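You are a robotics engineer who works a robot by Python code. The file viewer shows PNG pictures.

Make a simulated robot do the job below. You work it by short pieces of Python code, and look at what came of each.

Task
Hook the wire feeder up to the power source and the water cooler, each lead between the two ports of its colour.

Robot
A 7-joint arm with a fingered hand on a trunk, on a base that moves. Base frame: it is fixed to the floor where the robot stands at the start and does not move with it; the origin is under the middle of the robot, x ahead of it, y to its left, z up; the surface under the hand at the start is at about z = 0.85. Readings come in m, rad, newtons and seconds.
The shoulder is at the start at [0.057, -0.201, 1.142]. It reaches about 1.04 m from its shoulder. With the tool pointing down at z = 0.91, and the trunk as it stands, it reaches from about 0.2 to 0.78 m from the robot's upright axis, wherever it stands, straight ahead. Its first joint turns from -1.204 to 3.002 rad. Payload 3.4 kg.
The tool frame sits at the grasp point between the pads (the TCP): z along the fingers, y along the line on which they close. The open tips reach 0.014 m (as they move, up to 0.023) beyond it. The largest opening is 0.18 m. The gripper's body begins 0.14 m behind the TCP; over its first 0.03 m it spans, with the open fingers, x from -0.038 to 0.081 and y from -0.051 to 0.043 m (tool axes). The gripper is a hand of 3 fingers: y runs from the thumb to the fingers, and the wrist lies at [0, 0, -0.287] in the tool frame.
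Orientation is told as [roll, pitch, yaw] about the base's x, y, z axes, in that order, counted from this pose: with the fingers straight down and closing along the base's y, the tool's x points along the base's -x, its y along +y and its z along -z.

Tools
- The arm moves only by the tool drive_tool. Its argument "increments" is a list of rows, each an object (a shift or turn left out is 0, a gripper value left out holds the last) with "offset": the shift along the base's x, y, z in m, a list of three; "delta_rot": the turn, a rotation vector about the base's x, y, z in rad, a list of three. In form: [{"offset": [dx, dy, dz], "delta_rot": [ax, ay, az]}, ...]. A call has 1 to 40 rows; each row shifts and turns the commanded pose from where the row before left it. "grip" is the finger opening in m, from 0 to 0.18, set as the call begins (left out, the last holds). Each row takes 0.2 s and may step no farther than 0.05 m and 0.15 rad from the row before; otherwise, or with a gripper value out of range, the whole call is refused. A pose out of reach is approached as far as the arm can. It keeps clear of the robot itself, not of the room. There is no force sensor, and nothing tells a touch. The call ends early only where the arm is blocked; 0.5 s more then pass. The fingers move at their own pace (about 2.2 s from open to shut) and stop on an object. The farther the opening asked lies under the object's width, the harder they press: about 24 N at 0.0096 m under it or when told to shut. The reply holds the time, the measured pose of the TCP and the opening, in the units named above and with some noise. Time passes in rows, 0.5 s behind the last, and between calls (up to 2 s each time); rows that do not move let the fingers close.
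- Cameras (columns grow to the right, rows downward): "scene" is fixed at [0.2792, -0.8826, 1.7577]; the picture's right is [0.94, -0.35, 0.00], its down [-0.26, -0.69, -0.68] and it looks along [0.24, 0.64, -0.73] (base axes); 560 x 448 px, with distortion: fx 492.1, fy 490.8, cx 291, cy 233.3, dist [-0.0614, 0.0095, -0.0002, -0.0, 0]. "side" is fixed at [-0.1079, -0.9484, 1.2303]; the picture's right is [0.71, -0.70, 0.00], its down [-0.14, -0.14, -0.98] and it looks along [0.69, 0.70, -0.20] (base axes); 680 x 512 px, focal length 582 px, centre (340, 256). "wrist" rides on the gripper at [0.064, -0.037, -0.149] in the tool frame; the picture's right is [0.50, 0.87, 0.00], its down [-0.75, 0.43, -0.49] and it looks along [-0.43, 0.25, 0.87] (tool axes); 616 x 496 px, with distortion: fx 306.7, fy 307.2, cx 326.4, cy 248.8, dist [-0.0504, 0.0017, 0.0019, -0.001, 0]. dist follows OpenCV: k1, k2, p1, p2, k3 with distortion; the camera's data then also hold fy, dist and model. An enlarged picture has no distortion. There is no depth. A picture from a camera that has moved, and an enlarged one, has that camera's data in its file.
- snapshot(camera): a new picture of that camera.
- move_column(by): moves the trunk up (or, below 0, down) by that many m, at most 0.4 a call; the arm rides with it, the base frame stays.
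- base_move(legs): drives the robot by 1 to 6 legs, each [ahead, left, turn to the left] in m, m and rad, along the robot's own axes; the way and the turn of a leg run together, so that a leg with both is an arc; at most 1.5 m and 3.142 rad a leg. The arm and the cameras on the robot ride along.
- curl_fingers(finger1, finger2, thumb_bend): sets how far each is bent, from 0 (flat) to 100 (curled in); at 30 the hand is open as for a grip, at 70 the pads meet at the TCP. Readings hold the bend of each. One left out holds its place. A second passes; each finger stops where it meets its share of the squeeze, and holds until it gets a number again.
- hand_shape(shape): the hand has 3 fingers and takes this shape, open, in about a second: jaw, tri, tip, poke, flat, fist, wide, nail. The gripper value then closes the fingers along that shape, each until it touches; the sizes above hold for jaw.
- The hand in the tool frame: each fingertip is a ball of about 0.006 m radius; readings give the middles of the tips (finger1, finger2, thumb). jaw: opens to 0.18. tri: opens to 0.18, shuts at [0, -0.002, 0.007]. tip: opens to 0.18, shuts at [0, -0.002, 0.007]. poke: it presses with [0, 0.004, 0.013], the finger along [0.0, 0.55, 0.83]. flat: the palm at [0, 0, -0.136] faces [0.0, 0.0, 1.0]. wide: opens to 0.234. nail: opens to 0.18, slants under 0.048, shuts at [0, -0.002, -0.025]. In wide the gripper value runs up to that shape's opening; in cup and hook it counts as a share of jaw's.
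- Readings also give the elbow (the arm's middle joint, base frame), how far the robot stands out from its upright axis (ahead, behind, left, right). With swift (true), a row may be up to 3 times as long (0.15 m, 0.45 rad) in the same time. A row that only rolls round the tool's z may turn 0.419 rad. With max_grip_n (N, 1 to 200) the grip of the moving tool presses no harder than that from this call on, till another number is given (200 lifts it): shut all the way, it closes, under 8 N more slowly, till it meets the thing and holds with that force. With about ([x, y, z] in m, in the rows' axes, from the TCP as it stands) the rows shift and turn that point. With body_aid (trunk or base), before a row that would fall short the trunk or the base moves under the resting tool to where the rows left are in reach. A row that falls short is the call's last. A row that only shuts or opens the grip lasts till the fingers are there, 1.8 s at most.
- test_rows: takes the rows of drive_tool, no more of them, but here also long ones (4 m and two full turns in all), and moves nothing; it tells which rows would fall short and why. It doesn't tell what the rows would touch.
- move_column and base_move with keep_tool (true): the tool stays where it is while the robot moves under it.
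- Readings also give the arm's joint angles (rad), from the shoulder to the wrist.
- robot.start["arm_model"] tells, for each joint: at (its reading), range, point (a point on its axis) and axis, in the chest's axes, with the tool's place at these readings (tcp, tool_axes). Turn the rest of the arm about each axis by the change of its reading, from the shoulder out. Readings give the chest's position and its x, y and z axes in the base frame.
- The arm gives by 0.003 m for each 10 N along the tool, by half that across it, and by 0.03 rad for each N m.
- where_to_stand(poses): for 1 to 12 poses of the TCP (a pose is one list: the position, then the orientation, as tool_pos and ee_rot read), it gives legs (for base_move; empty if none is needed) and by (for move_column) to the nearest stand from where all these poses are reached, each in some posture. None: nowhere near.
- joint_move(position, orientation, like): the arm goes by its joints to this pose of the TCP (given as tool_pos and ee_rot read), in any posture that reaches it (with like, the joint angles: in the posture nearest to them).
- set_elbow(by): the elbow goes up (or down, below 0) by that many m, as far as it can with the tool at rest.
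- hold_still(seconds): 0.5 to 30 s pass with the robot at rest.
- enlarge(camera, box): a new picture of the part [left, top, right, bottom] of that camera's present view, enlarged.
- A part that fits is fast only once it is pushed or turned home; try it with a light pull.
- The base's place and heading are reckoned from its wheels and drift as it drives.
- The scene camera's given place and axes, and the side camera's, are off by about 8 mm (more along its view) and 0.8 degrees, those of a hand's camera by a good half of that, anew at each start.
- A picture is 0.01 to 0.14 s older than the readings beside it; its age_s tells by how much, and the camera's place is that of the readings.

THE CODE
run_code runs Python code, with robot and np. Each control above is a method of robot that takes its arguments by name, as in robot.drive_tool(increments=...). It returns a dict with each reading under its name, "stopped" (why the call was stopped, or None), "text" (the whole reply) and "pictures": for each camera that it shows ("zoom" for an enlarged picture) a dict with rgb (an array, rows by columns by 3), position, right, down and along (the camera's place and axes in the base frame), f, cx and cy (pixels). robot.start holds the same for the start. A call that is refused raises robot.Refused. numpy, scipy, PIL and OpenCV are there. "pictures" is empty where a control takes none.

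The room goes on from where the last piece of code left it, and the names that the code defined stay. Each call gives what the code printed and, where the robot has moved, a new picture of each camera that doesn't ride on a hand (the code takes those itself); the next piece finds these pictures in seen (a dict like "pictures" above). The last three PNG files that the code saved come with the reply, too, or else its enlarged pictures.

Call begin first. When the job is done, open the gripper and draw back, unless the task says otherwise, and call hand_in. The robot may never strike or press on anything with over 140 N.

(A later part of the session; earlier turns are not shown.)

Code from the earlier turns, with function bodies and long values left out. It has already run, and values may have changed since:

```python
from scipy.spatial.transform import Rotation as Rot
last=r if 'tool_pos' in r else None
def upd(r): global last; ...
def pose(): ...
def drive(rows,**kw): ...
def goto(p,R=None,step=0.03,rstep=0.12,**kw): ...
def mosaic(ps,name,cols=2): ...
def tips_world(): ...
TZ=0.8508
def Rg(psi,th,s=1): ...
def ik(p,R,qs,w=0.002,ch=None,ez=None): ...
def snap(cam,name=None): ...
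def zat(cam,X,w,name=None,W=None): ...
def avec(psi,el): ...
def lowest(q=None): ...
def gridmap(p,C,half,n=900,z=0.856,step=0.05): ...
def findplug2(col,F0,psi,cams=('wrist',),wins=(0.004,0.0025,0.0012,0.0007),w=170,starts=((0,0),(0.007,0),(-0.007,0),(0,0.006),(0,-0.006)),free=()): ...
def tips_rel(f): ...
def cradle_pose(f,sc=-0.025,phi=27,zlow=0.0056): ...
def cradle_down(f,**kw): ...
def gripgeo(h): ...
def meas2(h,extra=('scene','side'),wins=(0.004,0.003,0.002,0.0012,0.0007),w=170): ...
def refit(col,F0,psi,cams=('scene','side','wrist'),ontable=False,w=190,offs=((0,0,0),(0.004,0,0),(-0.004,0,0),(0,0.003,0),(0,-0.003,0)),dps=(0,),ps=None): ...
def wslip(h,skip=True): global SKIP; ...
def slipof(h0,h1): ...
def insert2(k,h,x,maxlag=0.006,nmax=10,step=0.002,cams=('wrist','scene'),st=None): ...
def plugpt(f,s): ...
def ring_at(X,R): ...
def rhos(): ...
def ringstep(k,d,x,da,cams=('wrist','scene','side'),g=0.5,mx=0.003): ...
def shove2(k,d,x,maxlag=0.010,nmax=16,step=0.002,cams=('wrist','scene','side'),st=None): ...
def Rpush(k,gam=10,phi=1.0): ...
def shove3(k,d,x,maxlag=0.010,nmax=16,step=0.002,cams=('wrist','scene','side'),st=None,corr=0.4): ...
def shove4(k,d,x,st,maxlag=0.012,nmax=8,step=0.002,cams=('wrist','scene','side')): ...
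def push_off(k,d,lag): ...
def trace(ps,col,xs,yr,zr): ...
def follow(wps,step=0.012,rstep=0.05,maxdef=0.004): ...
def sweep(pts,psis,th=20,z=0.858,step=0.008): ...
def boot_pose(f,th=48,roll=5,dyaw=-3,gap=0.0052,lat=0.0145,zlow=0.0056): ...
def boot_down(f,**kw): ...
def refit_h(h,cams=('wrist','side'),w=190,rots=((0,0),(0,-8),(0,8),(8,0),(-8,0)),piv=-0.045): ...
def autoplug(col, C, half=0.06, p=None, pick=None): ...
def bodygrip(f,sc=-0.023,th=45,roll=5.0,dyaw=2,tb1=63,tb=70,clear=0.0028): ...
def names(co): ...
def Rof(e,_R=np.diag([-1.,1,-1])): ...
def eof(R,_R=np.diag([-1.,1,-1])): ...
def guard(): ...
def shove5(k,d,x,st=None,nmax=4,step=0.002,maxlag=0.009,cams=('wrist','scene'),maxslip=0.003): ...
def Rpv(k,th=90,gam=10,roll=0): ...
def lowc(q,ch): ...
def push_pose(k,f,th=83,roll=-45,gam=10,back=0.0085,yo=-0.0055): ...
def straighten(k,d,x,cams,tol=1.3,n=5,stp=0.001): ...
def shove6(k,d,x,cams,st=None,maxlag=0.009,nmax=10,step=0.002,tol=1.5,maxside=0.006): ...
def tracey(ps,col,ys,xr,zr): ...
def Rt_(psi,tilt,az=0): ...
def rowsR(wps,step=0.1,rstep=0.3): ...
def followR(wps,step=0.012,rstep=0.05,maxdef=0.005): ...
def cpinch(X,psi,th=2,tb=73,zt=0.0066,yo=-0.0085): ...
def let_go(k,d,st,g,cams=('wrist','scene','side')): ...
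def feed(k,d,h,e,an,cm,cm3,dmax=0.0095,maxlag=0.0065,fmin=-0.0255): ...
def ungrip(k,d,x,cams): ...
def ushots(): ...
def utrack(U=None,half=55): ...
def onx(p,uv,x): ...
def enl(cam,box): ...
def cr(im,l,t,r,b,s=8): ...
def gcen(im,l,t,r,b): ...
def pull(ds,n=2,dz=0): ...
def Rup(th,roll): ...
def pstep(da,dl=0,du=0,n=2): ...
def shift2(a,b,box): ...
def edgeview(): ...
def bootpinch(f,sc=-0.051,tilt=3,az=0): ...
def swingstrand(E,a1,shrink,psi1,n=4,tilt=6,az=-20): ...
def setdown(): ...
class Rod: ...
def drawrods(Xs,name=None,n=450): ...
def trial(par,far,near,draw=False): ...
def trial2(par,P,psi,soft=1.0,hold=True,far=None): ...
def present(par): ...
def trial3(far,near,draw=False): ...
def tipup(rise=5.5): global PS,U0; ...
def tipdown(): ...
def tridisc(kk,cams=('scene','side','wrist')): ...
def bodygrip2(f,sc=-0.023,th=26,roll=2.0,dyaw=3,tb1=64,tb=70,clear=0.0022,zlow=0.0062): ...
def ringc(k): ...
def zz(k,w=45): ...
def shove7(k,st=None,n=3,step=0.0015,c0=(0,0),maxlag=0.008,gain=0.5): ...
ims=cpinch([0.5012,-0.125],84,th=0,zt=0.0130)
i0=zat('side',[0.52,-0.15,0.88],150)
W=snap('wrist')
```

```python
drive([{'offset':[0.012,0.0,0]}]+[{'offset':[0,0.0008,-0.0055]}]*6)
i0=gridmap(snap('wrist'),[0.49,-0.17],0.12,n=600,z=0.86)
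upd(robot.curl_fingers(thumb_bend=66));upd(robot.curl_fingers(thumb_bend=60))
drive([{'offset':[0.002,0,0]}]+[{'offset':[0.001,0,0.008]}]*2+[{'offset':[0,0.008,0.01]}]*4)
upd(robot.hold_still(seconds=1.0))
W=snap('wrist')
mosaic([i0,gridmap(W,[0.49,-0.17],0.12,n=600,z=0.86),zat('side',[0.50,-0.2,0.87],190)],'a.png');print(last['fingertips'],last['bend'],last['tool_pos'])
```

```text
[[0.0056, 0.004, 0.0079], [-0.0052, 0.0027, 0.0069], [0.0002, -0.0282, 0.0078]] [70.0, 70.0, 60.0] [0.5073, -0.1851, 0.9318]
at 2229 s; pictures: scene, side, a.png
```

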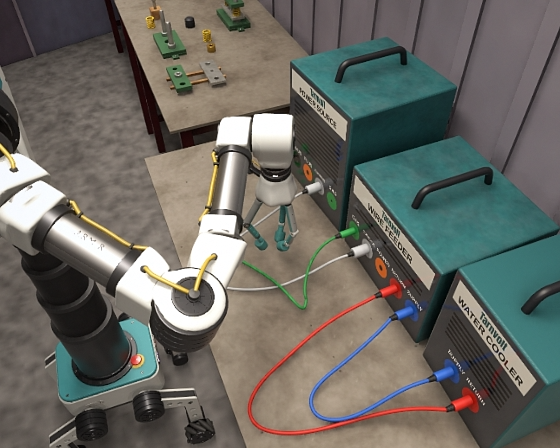

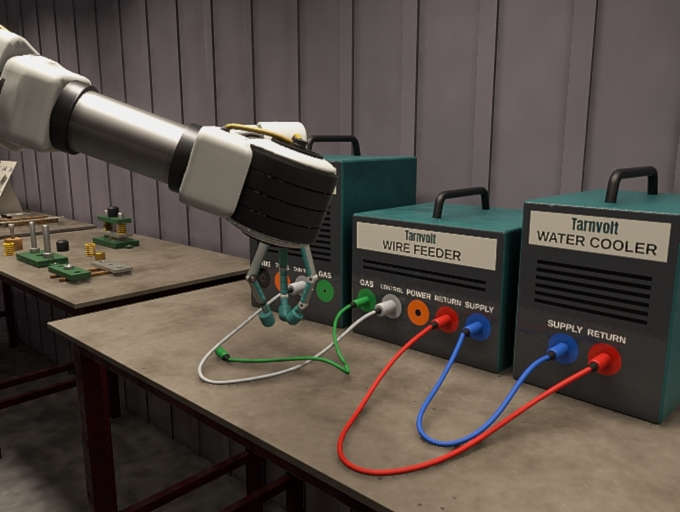

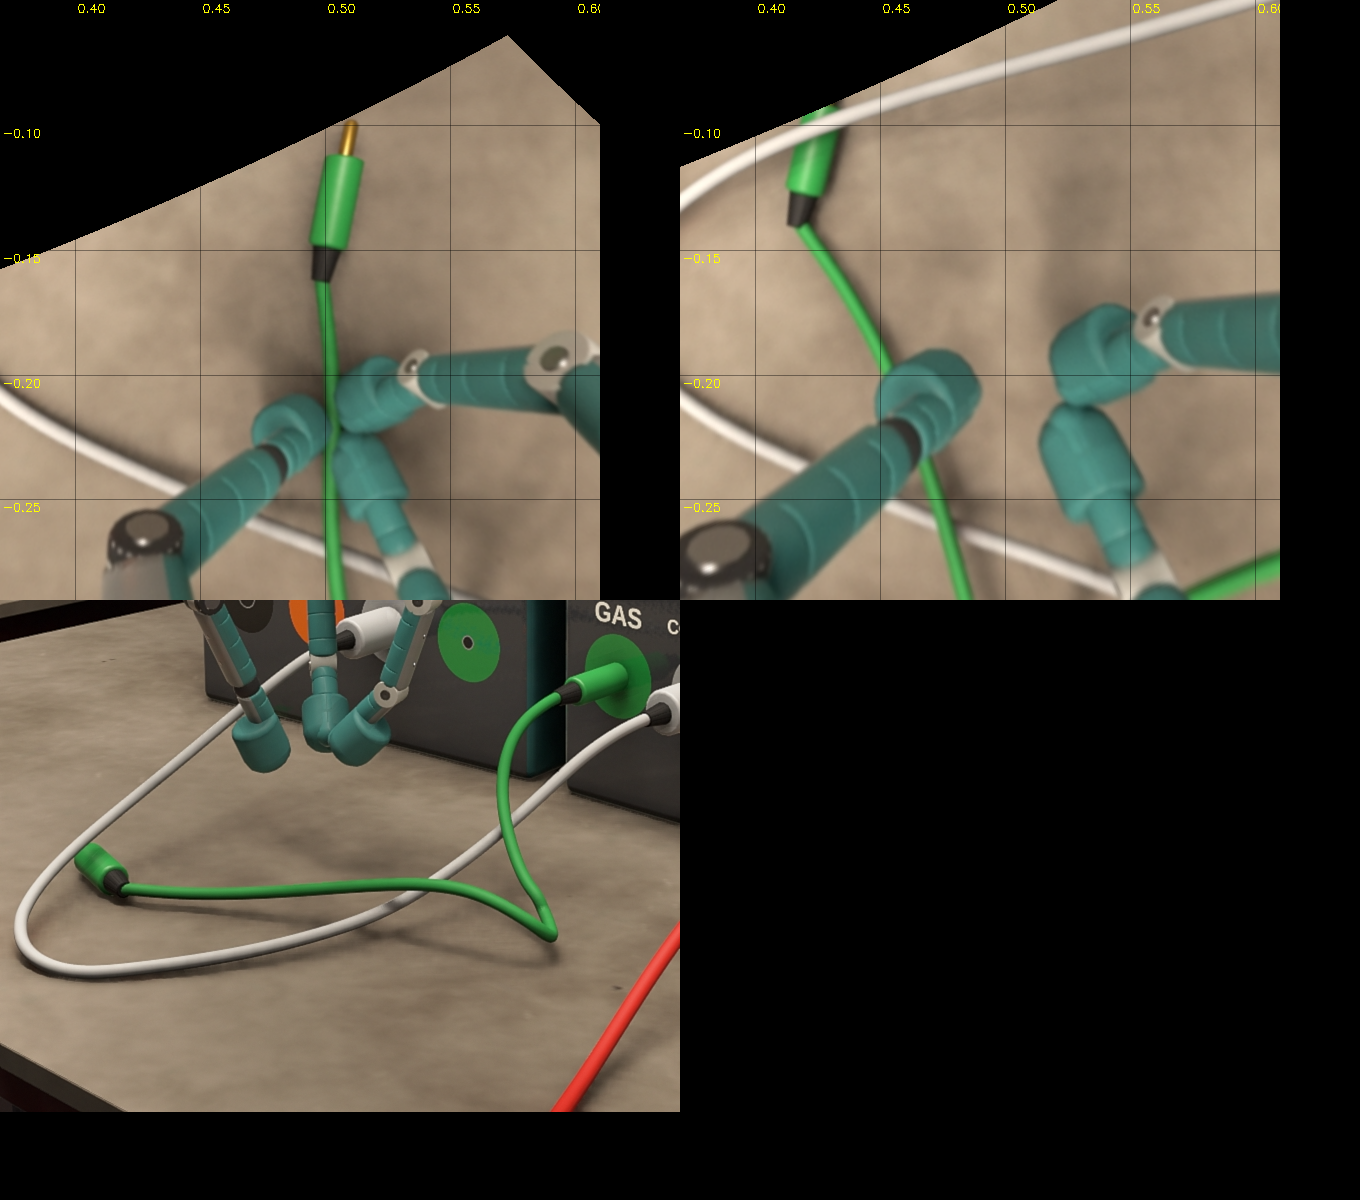

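```python
upd(robot.curl_fingers(finger1=70,finger2=70,thumb_bend=56))
pt=np.array([0.46,-0.165,0.925]);Rt=Rg(112,24)
q_,e_,_=ik(pt,Rt,np.array(last['joint angles']));print(q_.round(2),e_,lowest(q_))
goto(pt,Rt,step=0.02,rstep=0.12);print(last['joint angles'],lowest())
W=snap('wrist');pw=zat('wrist',[0.44,-0.17,0.86],400);pd_=zat('side',[0.45,-0.18,0.87],150)
tr=tracey([pw,pd_],'green',np.arange(-0.15,-0.25,-0.02),(0.41,0.50),(0.852,0.885))
mosaic([gridmap(W,[0.45,-0.15],0.12,n=600,z=0.859),pd_,W],'a.png')
```

```text
[ 0.91  0.98 -1.02  2.04  1.59 -1.48  0.57] 2.0179968849522508e-05 {'elbow': 0.227, 'wrist': 0.267, 'fore': 0.304}
at [ 0.4586 -0.1661  0.9252] err [-0.0014 -0.0011  0.0002] rot err 0.003 open 0.0272
[0.927, 0.99, -1.042, 2.061, 1.597, -1.466, 0.579] {'elbow': 0.232, 'wrist': 0.269, 'fore': 0.306}
[ 0.423 -0.15   0.859] h 8.2 0.72
[ 0.4365 -0.17    0.8595] h 8.7 0.71
[ 0.4485 -0.19    0.862 ] h 11.2 0.74
[ 0.4585 -0.21    0.866 ] h 15.2 0.75
[ 0.467  -0.23    0.8705] h 19.7 0.77
at 2232 s; pictures: scene, side, a.png
```

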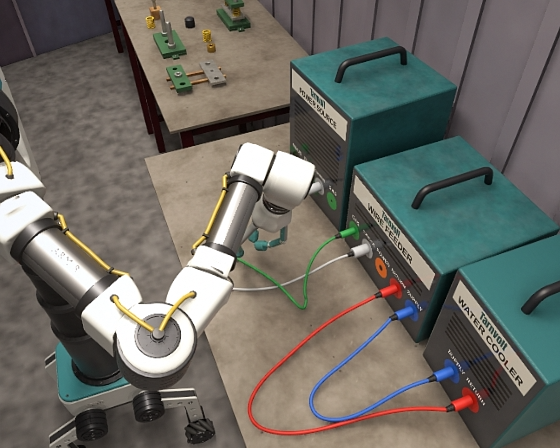

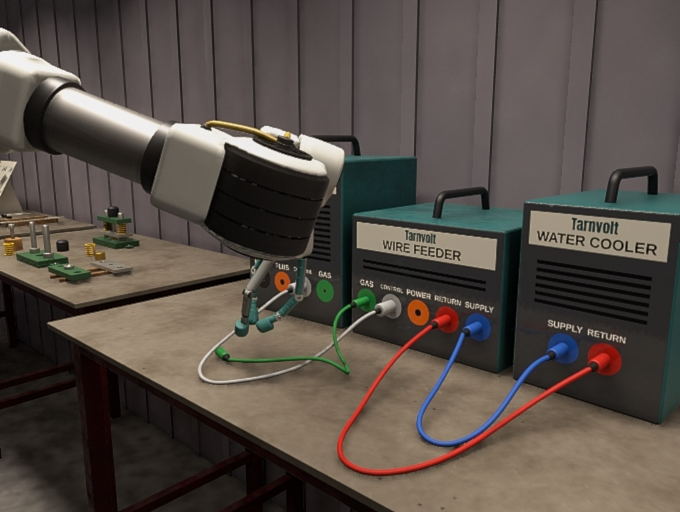

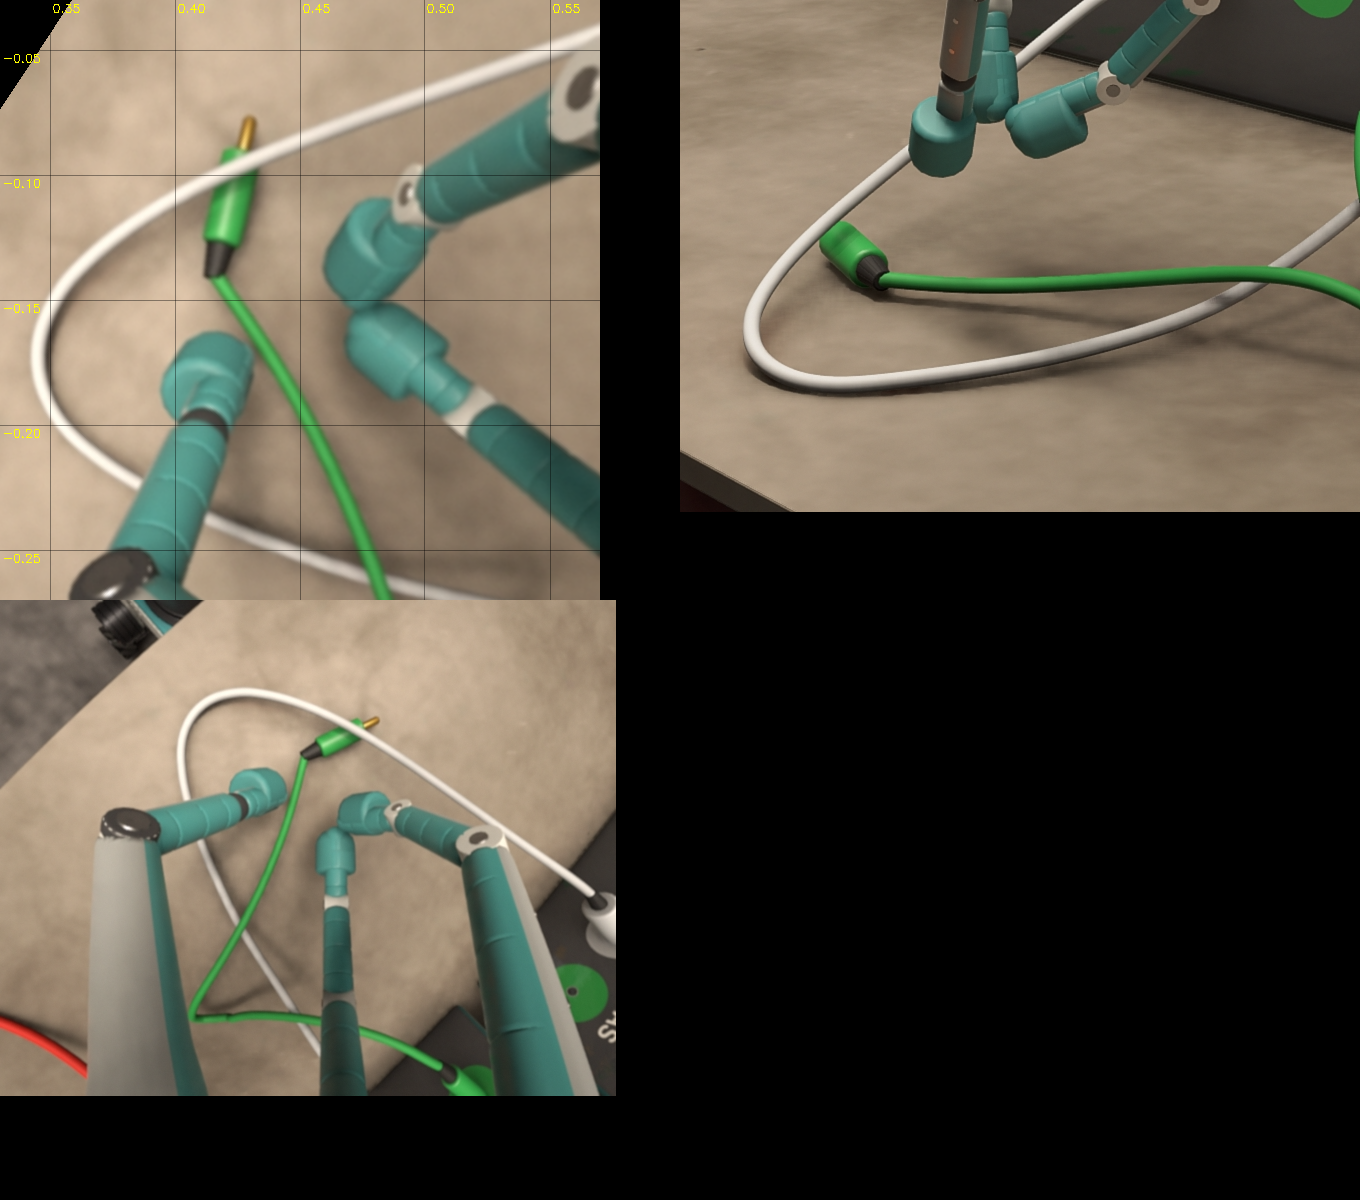

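```python
def thumb_at(X,R,**kw):
    tt=np.array(last['fingertips'][2]);return goto(np.array(X)-R@tt,R,**kw)
thumb_at([0.419,-0.170,TZ+0.04],Rg(120,12),step=0.015)
thumb_at([0.419,-0.170,TZ+0.0092],Rg(120,12),step=0.008)
print((tips_world()-[0,0,TZ]).round(4).tolist())
i0=zat('wrist',[0.44,-0.16,0.86],330)
thumb_at([0.465,-0.176,TZ+0.0092],Rg(104,12),step=0.006,rstep=0.05)
i1=zat('wrist',[0.48,-0.15,0.86],330)
thumb_at([0.505,-0.184,TZ+0.0092],Rg(90,12),step=0.006,rstep=0.05)
W=snap('wrist')
mosaic([i0,i1,gridmap(W,[0.51,-0.16],0.12,n=600,z=0.859),zat('side',[0.50,-0.2,0.87],190)],'a.png');print((tips_world()-[0,0,TZ]).round(4).tolist())
```

```text
at [ 0.4535 -0.1534  0.8983] err [ 0.0009 -0.0015 -0.0006] rot err 0.007 open 0.0272
at [ 0.4532 -0.1514  0.8696] err [0.0006 0.0005 0.0015] rot err 0.005 open 0.0272
[[0.4531, -0.1432, 0.0122], [0.4574, -0.1532, 0.011], [0.4197, -0.1694, 0.0105]]
at [ 0.501  -0.1687  0.866 ] err [-0.0012 -0.0008 -0.0021] rot err 0.006 open 0.0273
at [ 0.5437 -0.1836  0.869 ] err [0.0006 0.0015 0.0009] rot err 0.007 open 0.0273
[[0.5477, -0.1765, 0.0116], [0.5464, -0.1873, 0.0104], [0.5056, -0.1825, 0.0099]]
at 2238 s; pictures: scene, side, a.png
```

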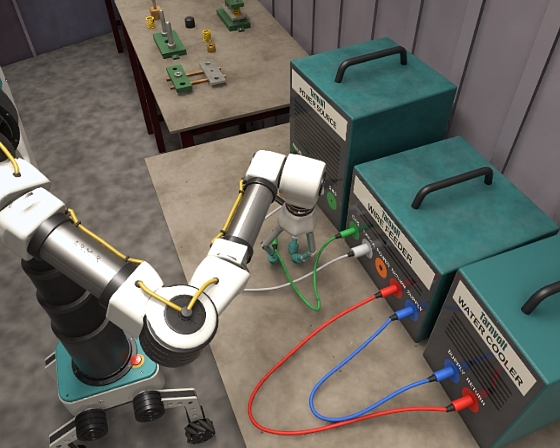

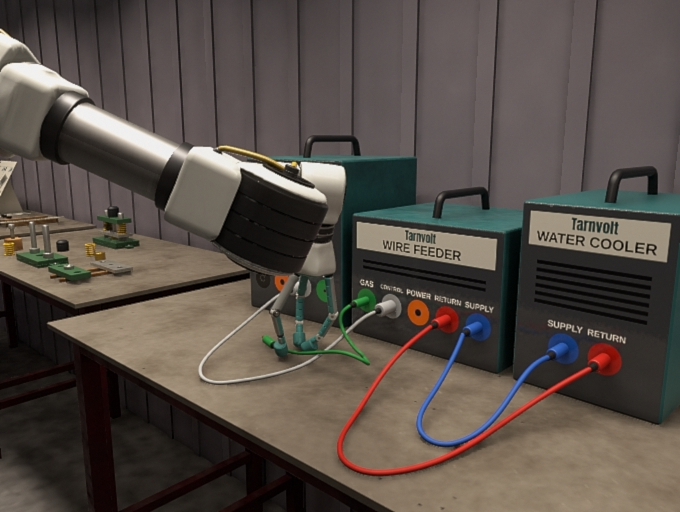

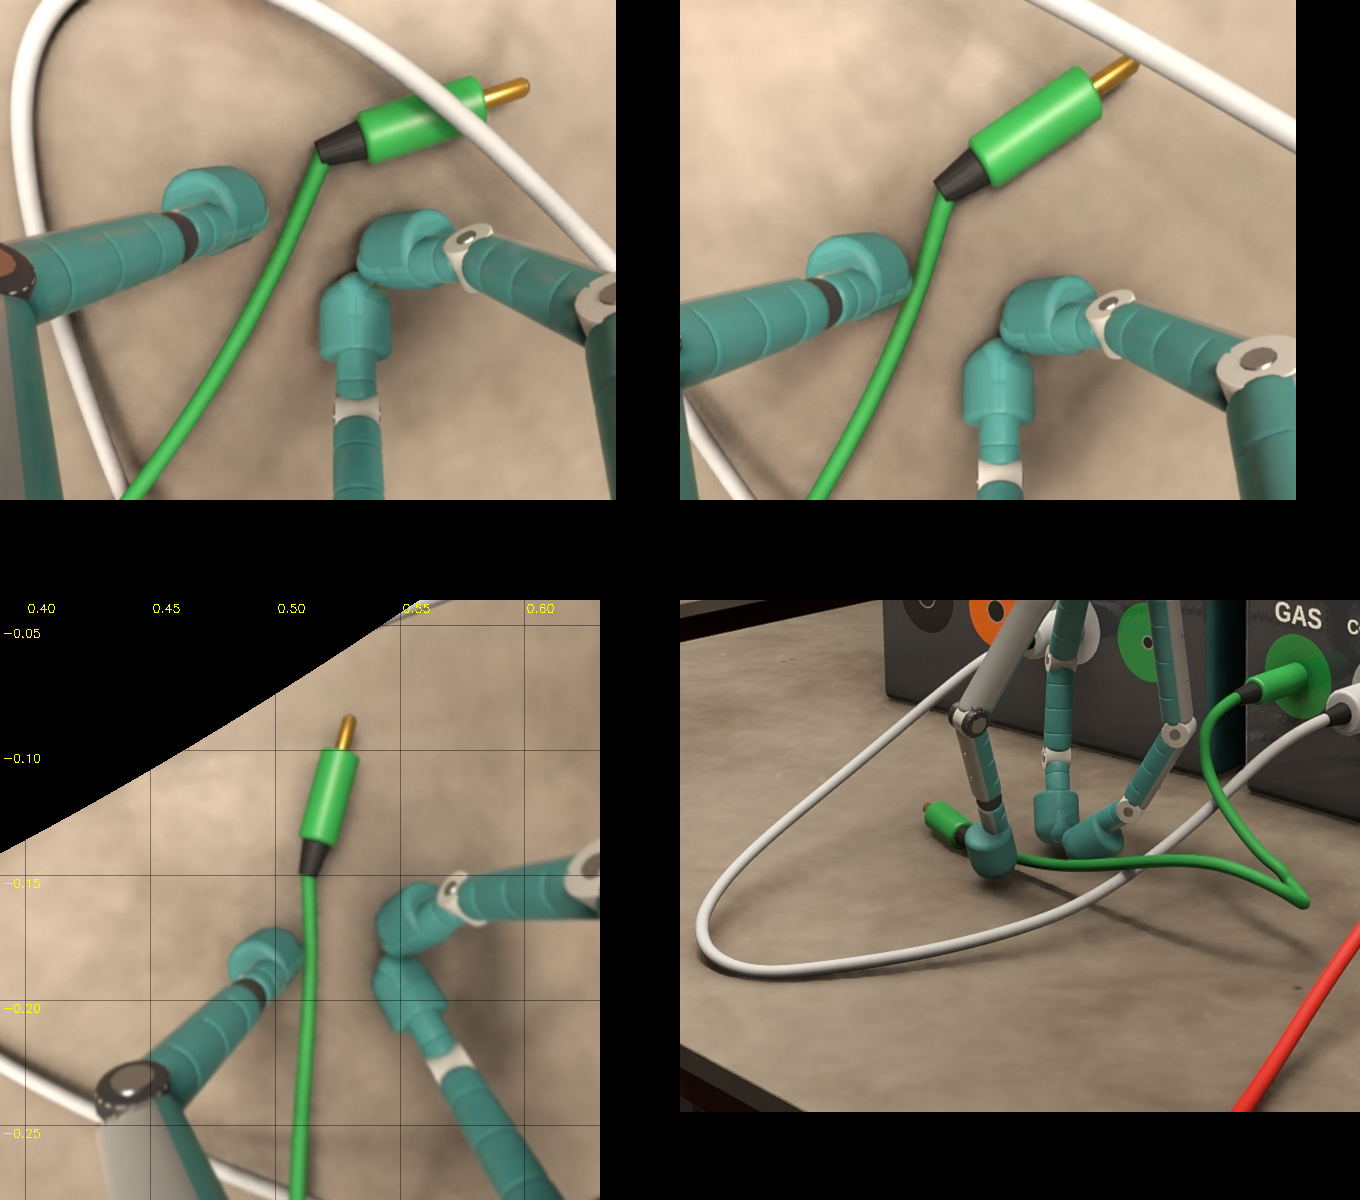

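```python
f,o=findplug2('green',[0.526,-0.10],78,cams=('wrist',))
def gripR(psi,th=26,roll=2.0,dyaw=3):
    a_=avec(np.radians(psi),0);return Rot.from_rotvec(-np.radians(roll)*a_).as_matrix()@Rg(psi+dyaw,th)
def thumb_low(xy,R,zlow,**kw):
    T_=np.array(last['fingertips'])@R.T;z_=TZ+zlow+(T_[2,2]-T_[:,2].min())
    return thumb_at([xy[0],xy[1],z_],R,**kw)
Rq=gripR(f['psi']);l_=np.array([-f['a'][1],f['a'][0],0])
thumb_low((f['F']-0.050*f['a']+0.0105*l_)[:2],Rq,0.0085,step=0.006,rstep=0.05)
f,o0=findplug2('green',f['F'],f['psi'],cams=('wrist',));l_=np.array([-f['a'][1],f['a'][0],0])
thumb_low((f['F']-0.0245*f['a']+0.0136*l_)[:2],Rq,0.0085,step=0.005,rstep=0.05)
f,o=findplug2('green',f['F'],f['psi'],cams=('wrist',));print(tips_rel(f),(tips_world()[:,2]-TZ).round(4),last['joint angles'],lowest())
mosaic(o0+o+[snap('wrist'),zat('side',[0.52,-0.17,0.87],150)],'a.png')
```

```text
F [ 0.5254 -0.1015  0.8584] psi 74.7 el -0.0 n [214] med 0.02 {'r': 0.0076, 'Lb': 0.0361, 'rp': 0.0028, 'Lp': 0.0155, 'rb0': 0.0056, 'rb1': 0.004, 'Lboot': 0.0128, 'id': 4.0}
at [ 0.5375 -0.1607  0.8694] err [-0.0008 -0.0027  0.0011] rot err 0.005 open 0.0273
F [ 0.5149 -0.119   0.8584] psi 90.5 el 0.0 n [49] med 0.00 {'r': 0.0076, 'Lb': 0.0361, 'rp': 0.0028, 'Lp': 0.0155, 'rb0': 0.0056, 'rb1': 0.004, 'Lboot': 0.0128, 'id': 4.0}
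at [ 0.5386 -0.1538  0.8687] err [0.0008 0.0009 0.0004] rot err 0.009 open 0.0273
F [ 0.5057 -0.1198  0.8584] psi 90.2 el -0.0 n [58] med 0.00 {'r': 0.0076, 'Lb': 0.0361, 'rp': 0.0028, 'Lp': 0.0155, 'rb0': 0.0056, 'rb1': 0.004, 'Lboot': 0.0128, 'id': 4.0}
[[-26.7, -38.7, 5.9], [-36.3, -35.3, 1.9], [-22.9, 3.5, 1.3]] [0.0135 0.0095 0.0089] [0.768, 0.937, -1.028, 1.991, 1.271, -1.187, 1.089] {'elbow': 0.192, 'wrist': 0.207, 'fore': 0.233}
at 2241 s; pictures: scene, side, a.png
```

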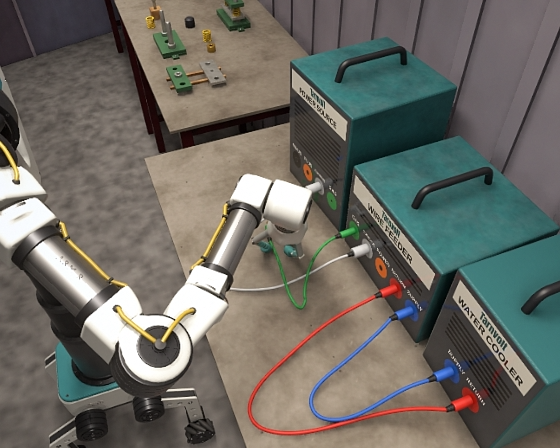

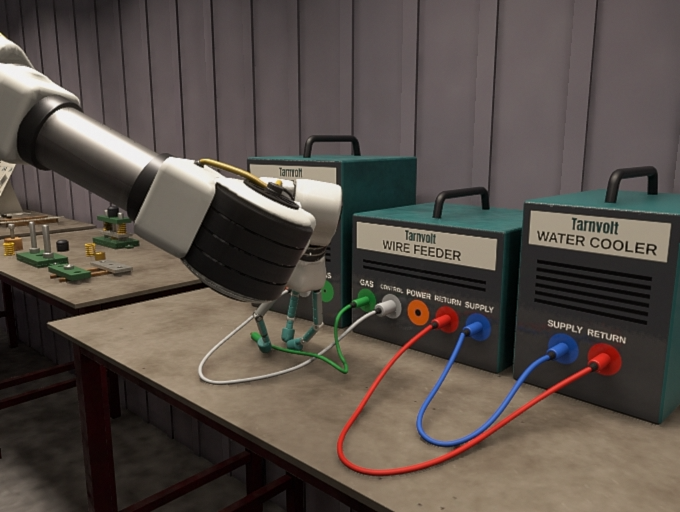

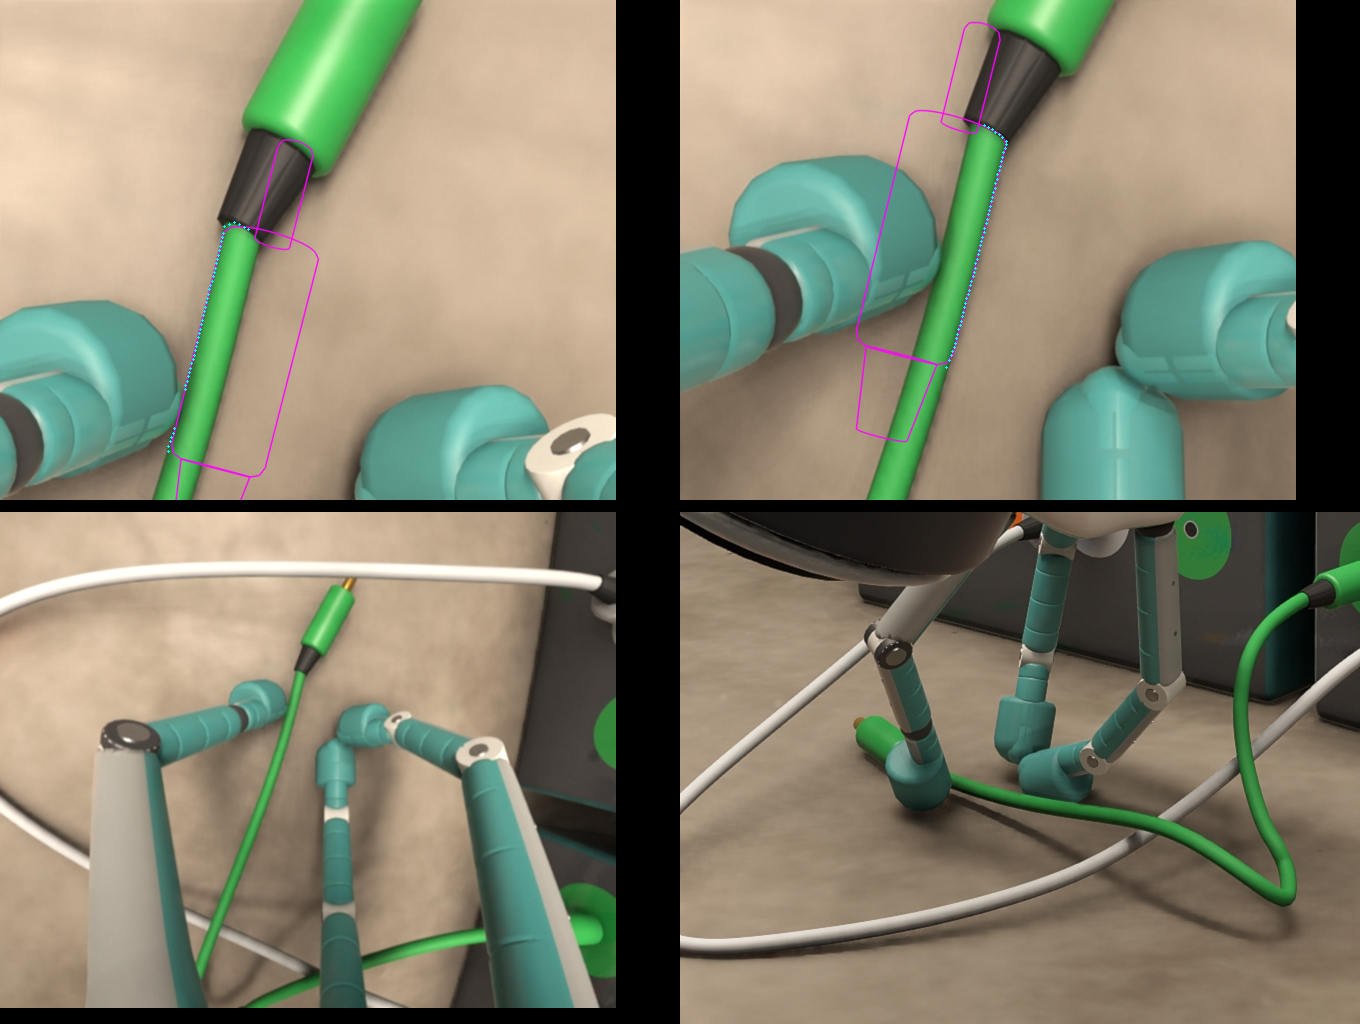

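```python
tw=tips_world()[2]
thumb_at([tw[0]-0.004,tw[1]-0.012,TZ+0.0085],Rg(92,3),step=0.005,rstep=0.06)
upd(robot.curl_fingers(thumb_bend=63));drive([{'offset':[-0.006,0,0]}]*3)
print((tips_world()-[0,0,TZ]).round(4).tolist())
upd(robot.curl_fingers(thumb_bend=73));drive([{'offset':[0,0,0.001]}]);upd(robot.curl_fingers(thumb_bend=73));print(last['fingertips'],last['bend'])
drive([{'offset':[-0.002,-0.005,0.002]}]*3)
W=snap('wrist')
mosaic([gridmap(W,[0.50,-0.13],0.1,n=600,z=0.859),zat('wrist',tips_world().mean(0),220),zat('side',[0.50,-0.17,0.87],150)],'a.png');print((tips_world()-[0,0,TZ]).round(4).tolist())
```

```text
at [ 0.5353 -0.1537  0.8673] err [-0.0011 -0.0005 -0.0002] rot err 0.005 open 0.0273
[[0.5229, -0.1475, 0.0077], [0.522, -0.1584, 0.0081], [0.4964, -0.1541, 0.008]]
[[0.006, 0.0076, 0.0085], [-0.0062, 0.0073, 0.007], [0.0001, -0.0081, 0.0069]] [69.0, 69.0, 70.0]
[[0.5196, -0.1602, 0.0156], [0.5198, -0.1725, 0.0165], [0.5042, -0.1668, 0.0169]]
at 2248 s; pictures: scene, side, a.png
```

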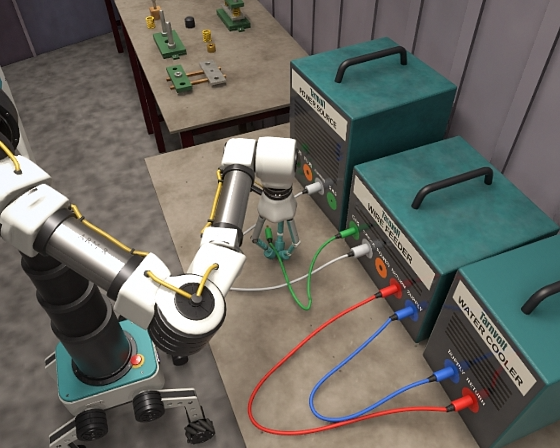

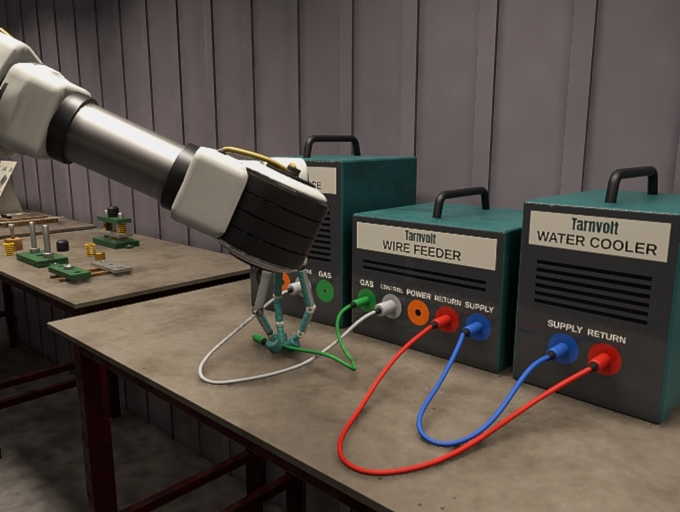

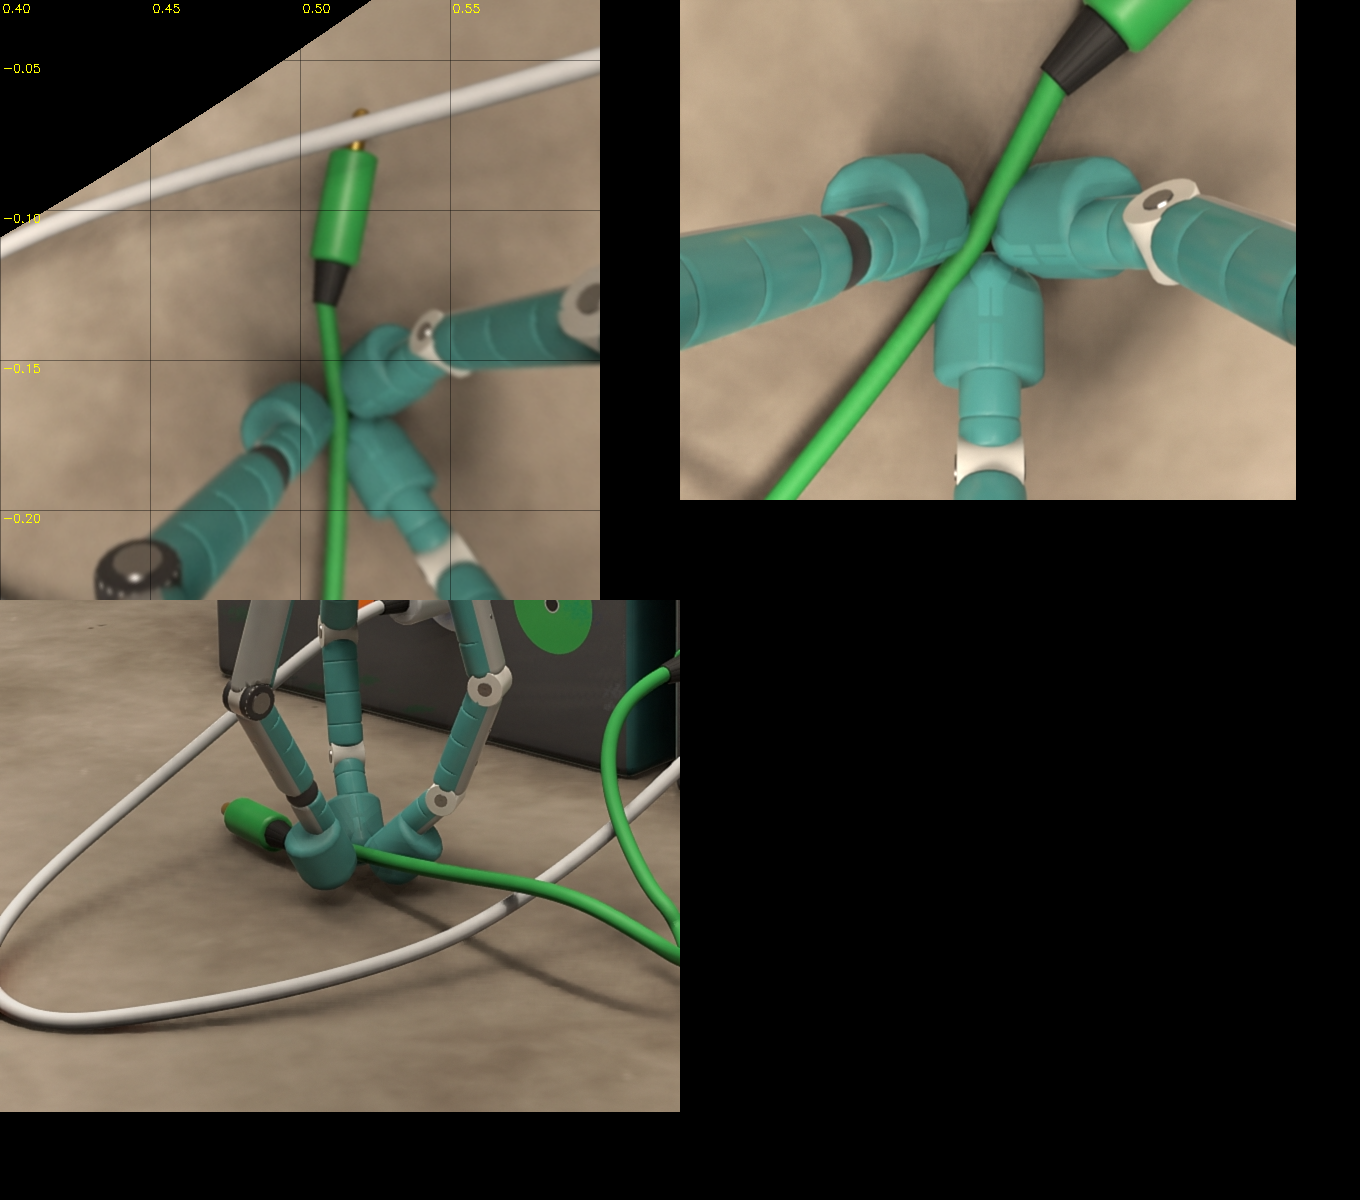

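```python
drive([{'offset':[0,-0.003,0.006]}]*2)
drive([{'offset':[0.012,-0.001,0]},{'offset':[0.012,0.001,0]},{'offset':[0.012,0.003,0]}])
i0=gridmap(snap('wrist'),[0.51,-0.13],0.1,n=500,z=0.859)
drive([{'offset':[0,-0.001,-0.005]}]*4)
p_,R_=pose()
goto(p_+[-0.066,-0.028,0],Rg(106,3),step=0.007,rstep=0.04)
W=snap('wrist')
mosaic([i0,gridmap(W,[0.47,-0.15],0.1,n=500,z=0.859),zat('side',[0.48,-0.19,0.87],170)],'a.png');print((tips_world()-[0,0,TZ]).round(4).tolist())
```

```text
at [ 0.4823 -0.2012  0.8656] err [ 0.0008  0.0014 -0.0006] rot err 0.007 open 0.0008
[[0.4864, -0.1928, 0.0079], [0.4902, -0.2053, 0.0061], [0.4744, -0.2029, 0.0079]]
at 2255 s; pictures: scene, side, a.png
```

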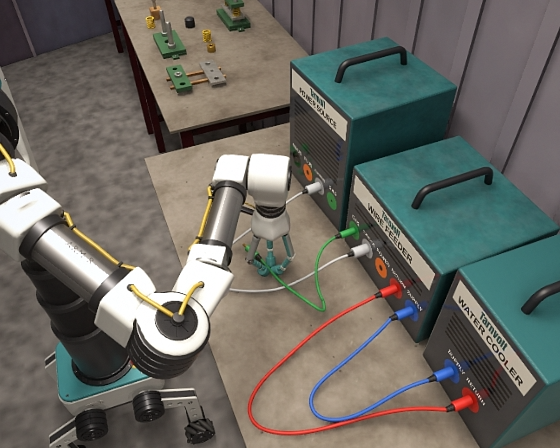

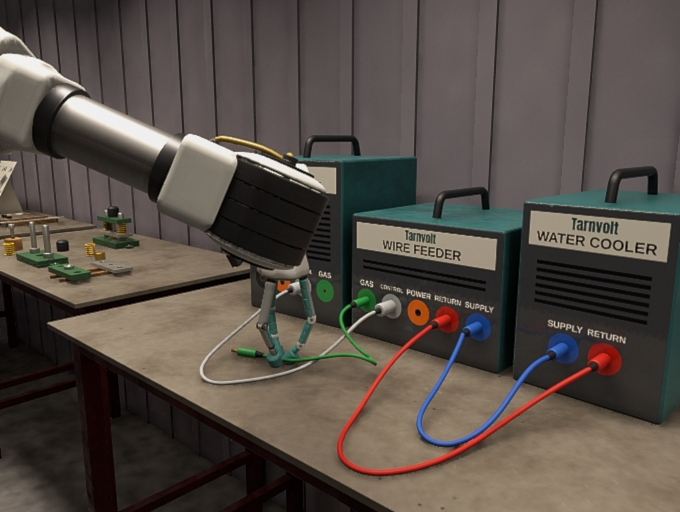

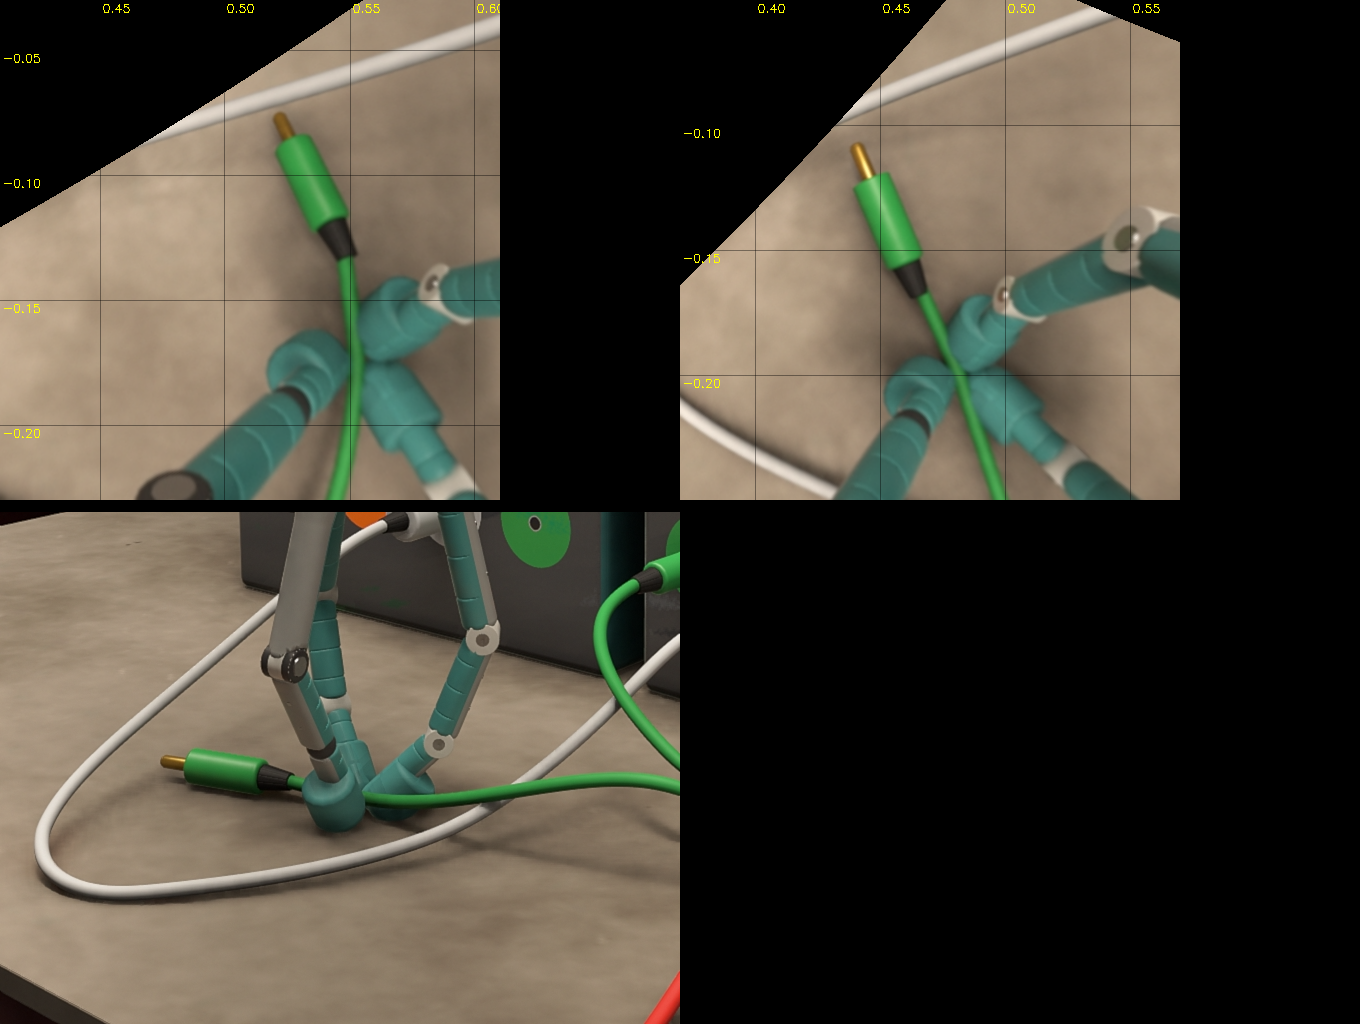

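```python
drive([{'offset':[0,0,0.0015]}])
ims=[]
for tb in (67,62,56):
    upd(robot.curl_fingers(thumb_bend=tb));ims.append(gridmap(snap('wrist'),[0.46,-0.15],0.09,n=450,z=0.859))
drive([{'offset':[0.003,0.001,0]}]*2);upd(robot.hold_still(seconds=1.0));ims.append(gridmap(snap('wrist'),[0.46,-0.15],0.09,n=450,z=0.859))
mosaic(ims,'a.png')
```

```text
at 2260 s; pictures: scene, side, a.png
```

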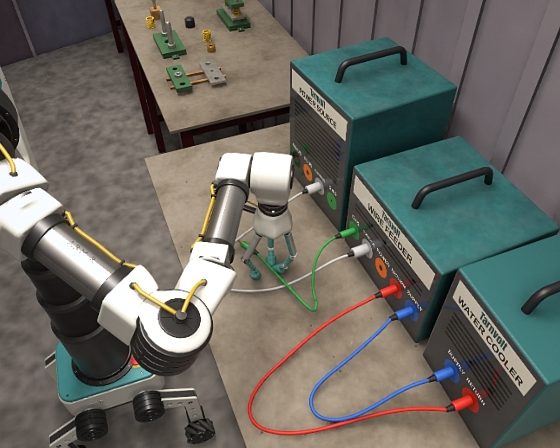

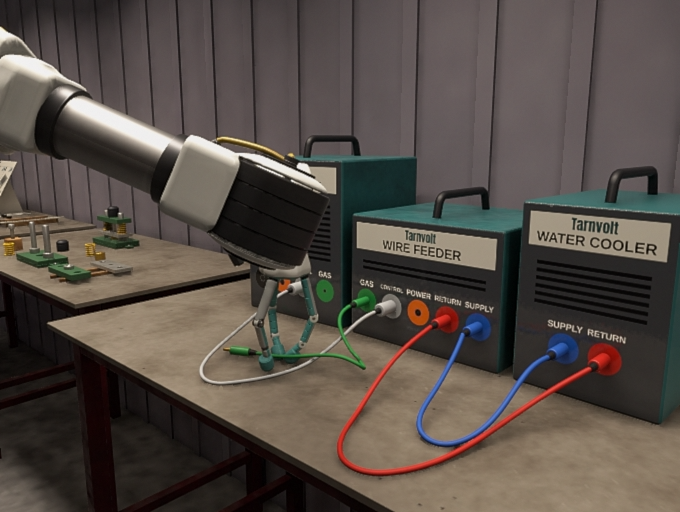

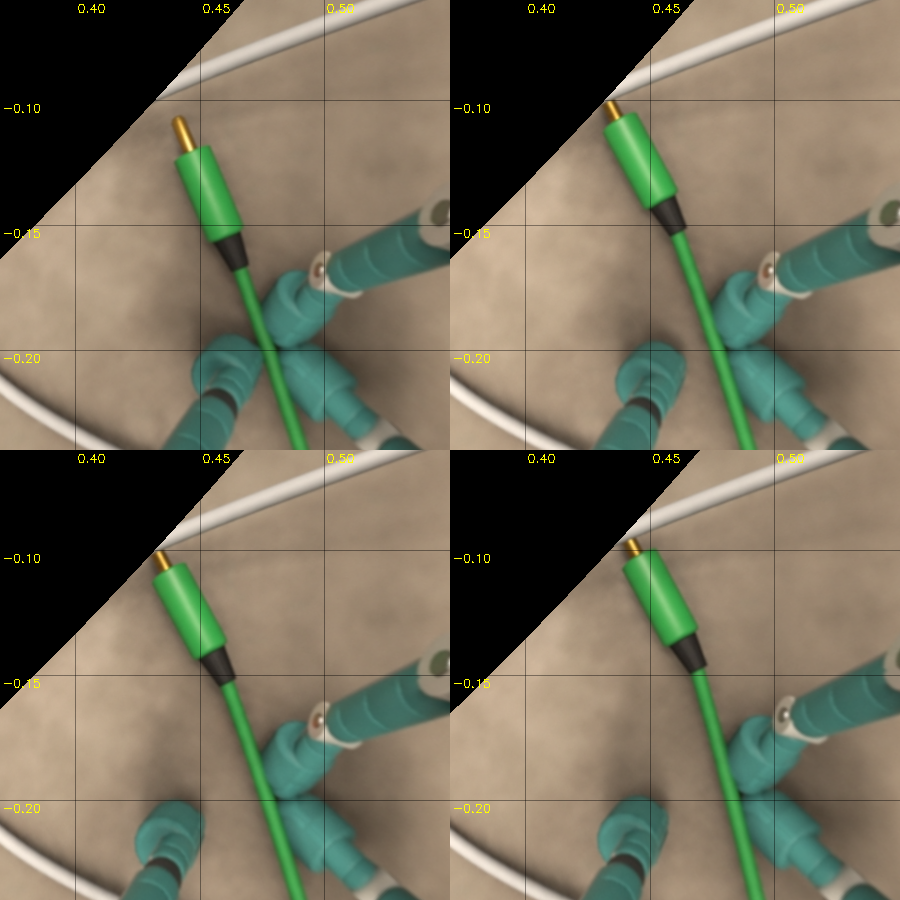

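```python
ims=[]
for i in range(2):
    drive([{'offset':[0.003,0.0,0]}]*4);upd(robot.hold_still(seconds=0.5));ims.append(gridmap(snap('wrist'),[0.47,-0.14],0.09,n=450,z=0.859))
mosaic(ims+[zat('side',[0.48,-0.17,0.87],150)],'a.png')
```

```text
at 2264 s; pictures: scene, side, a.png
```

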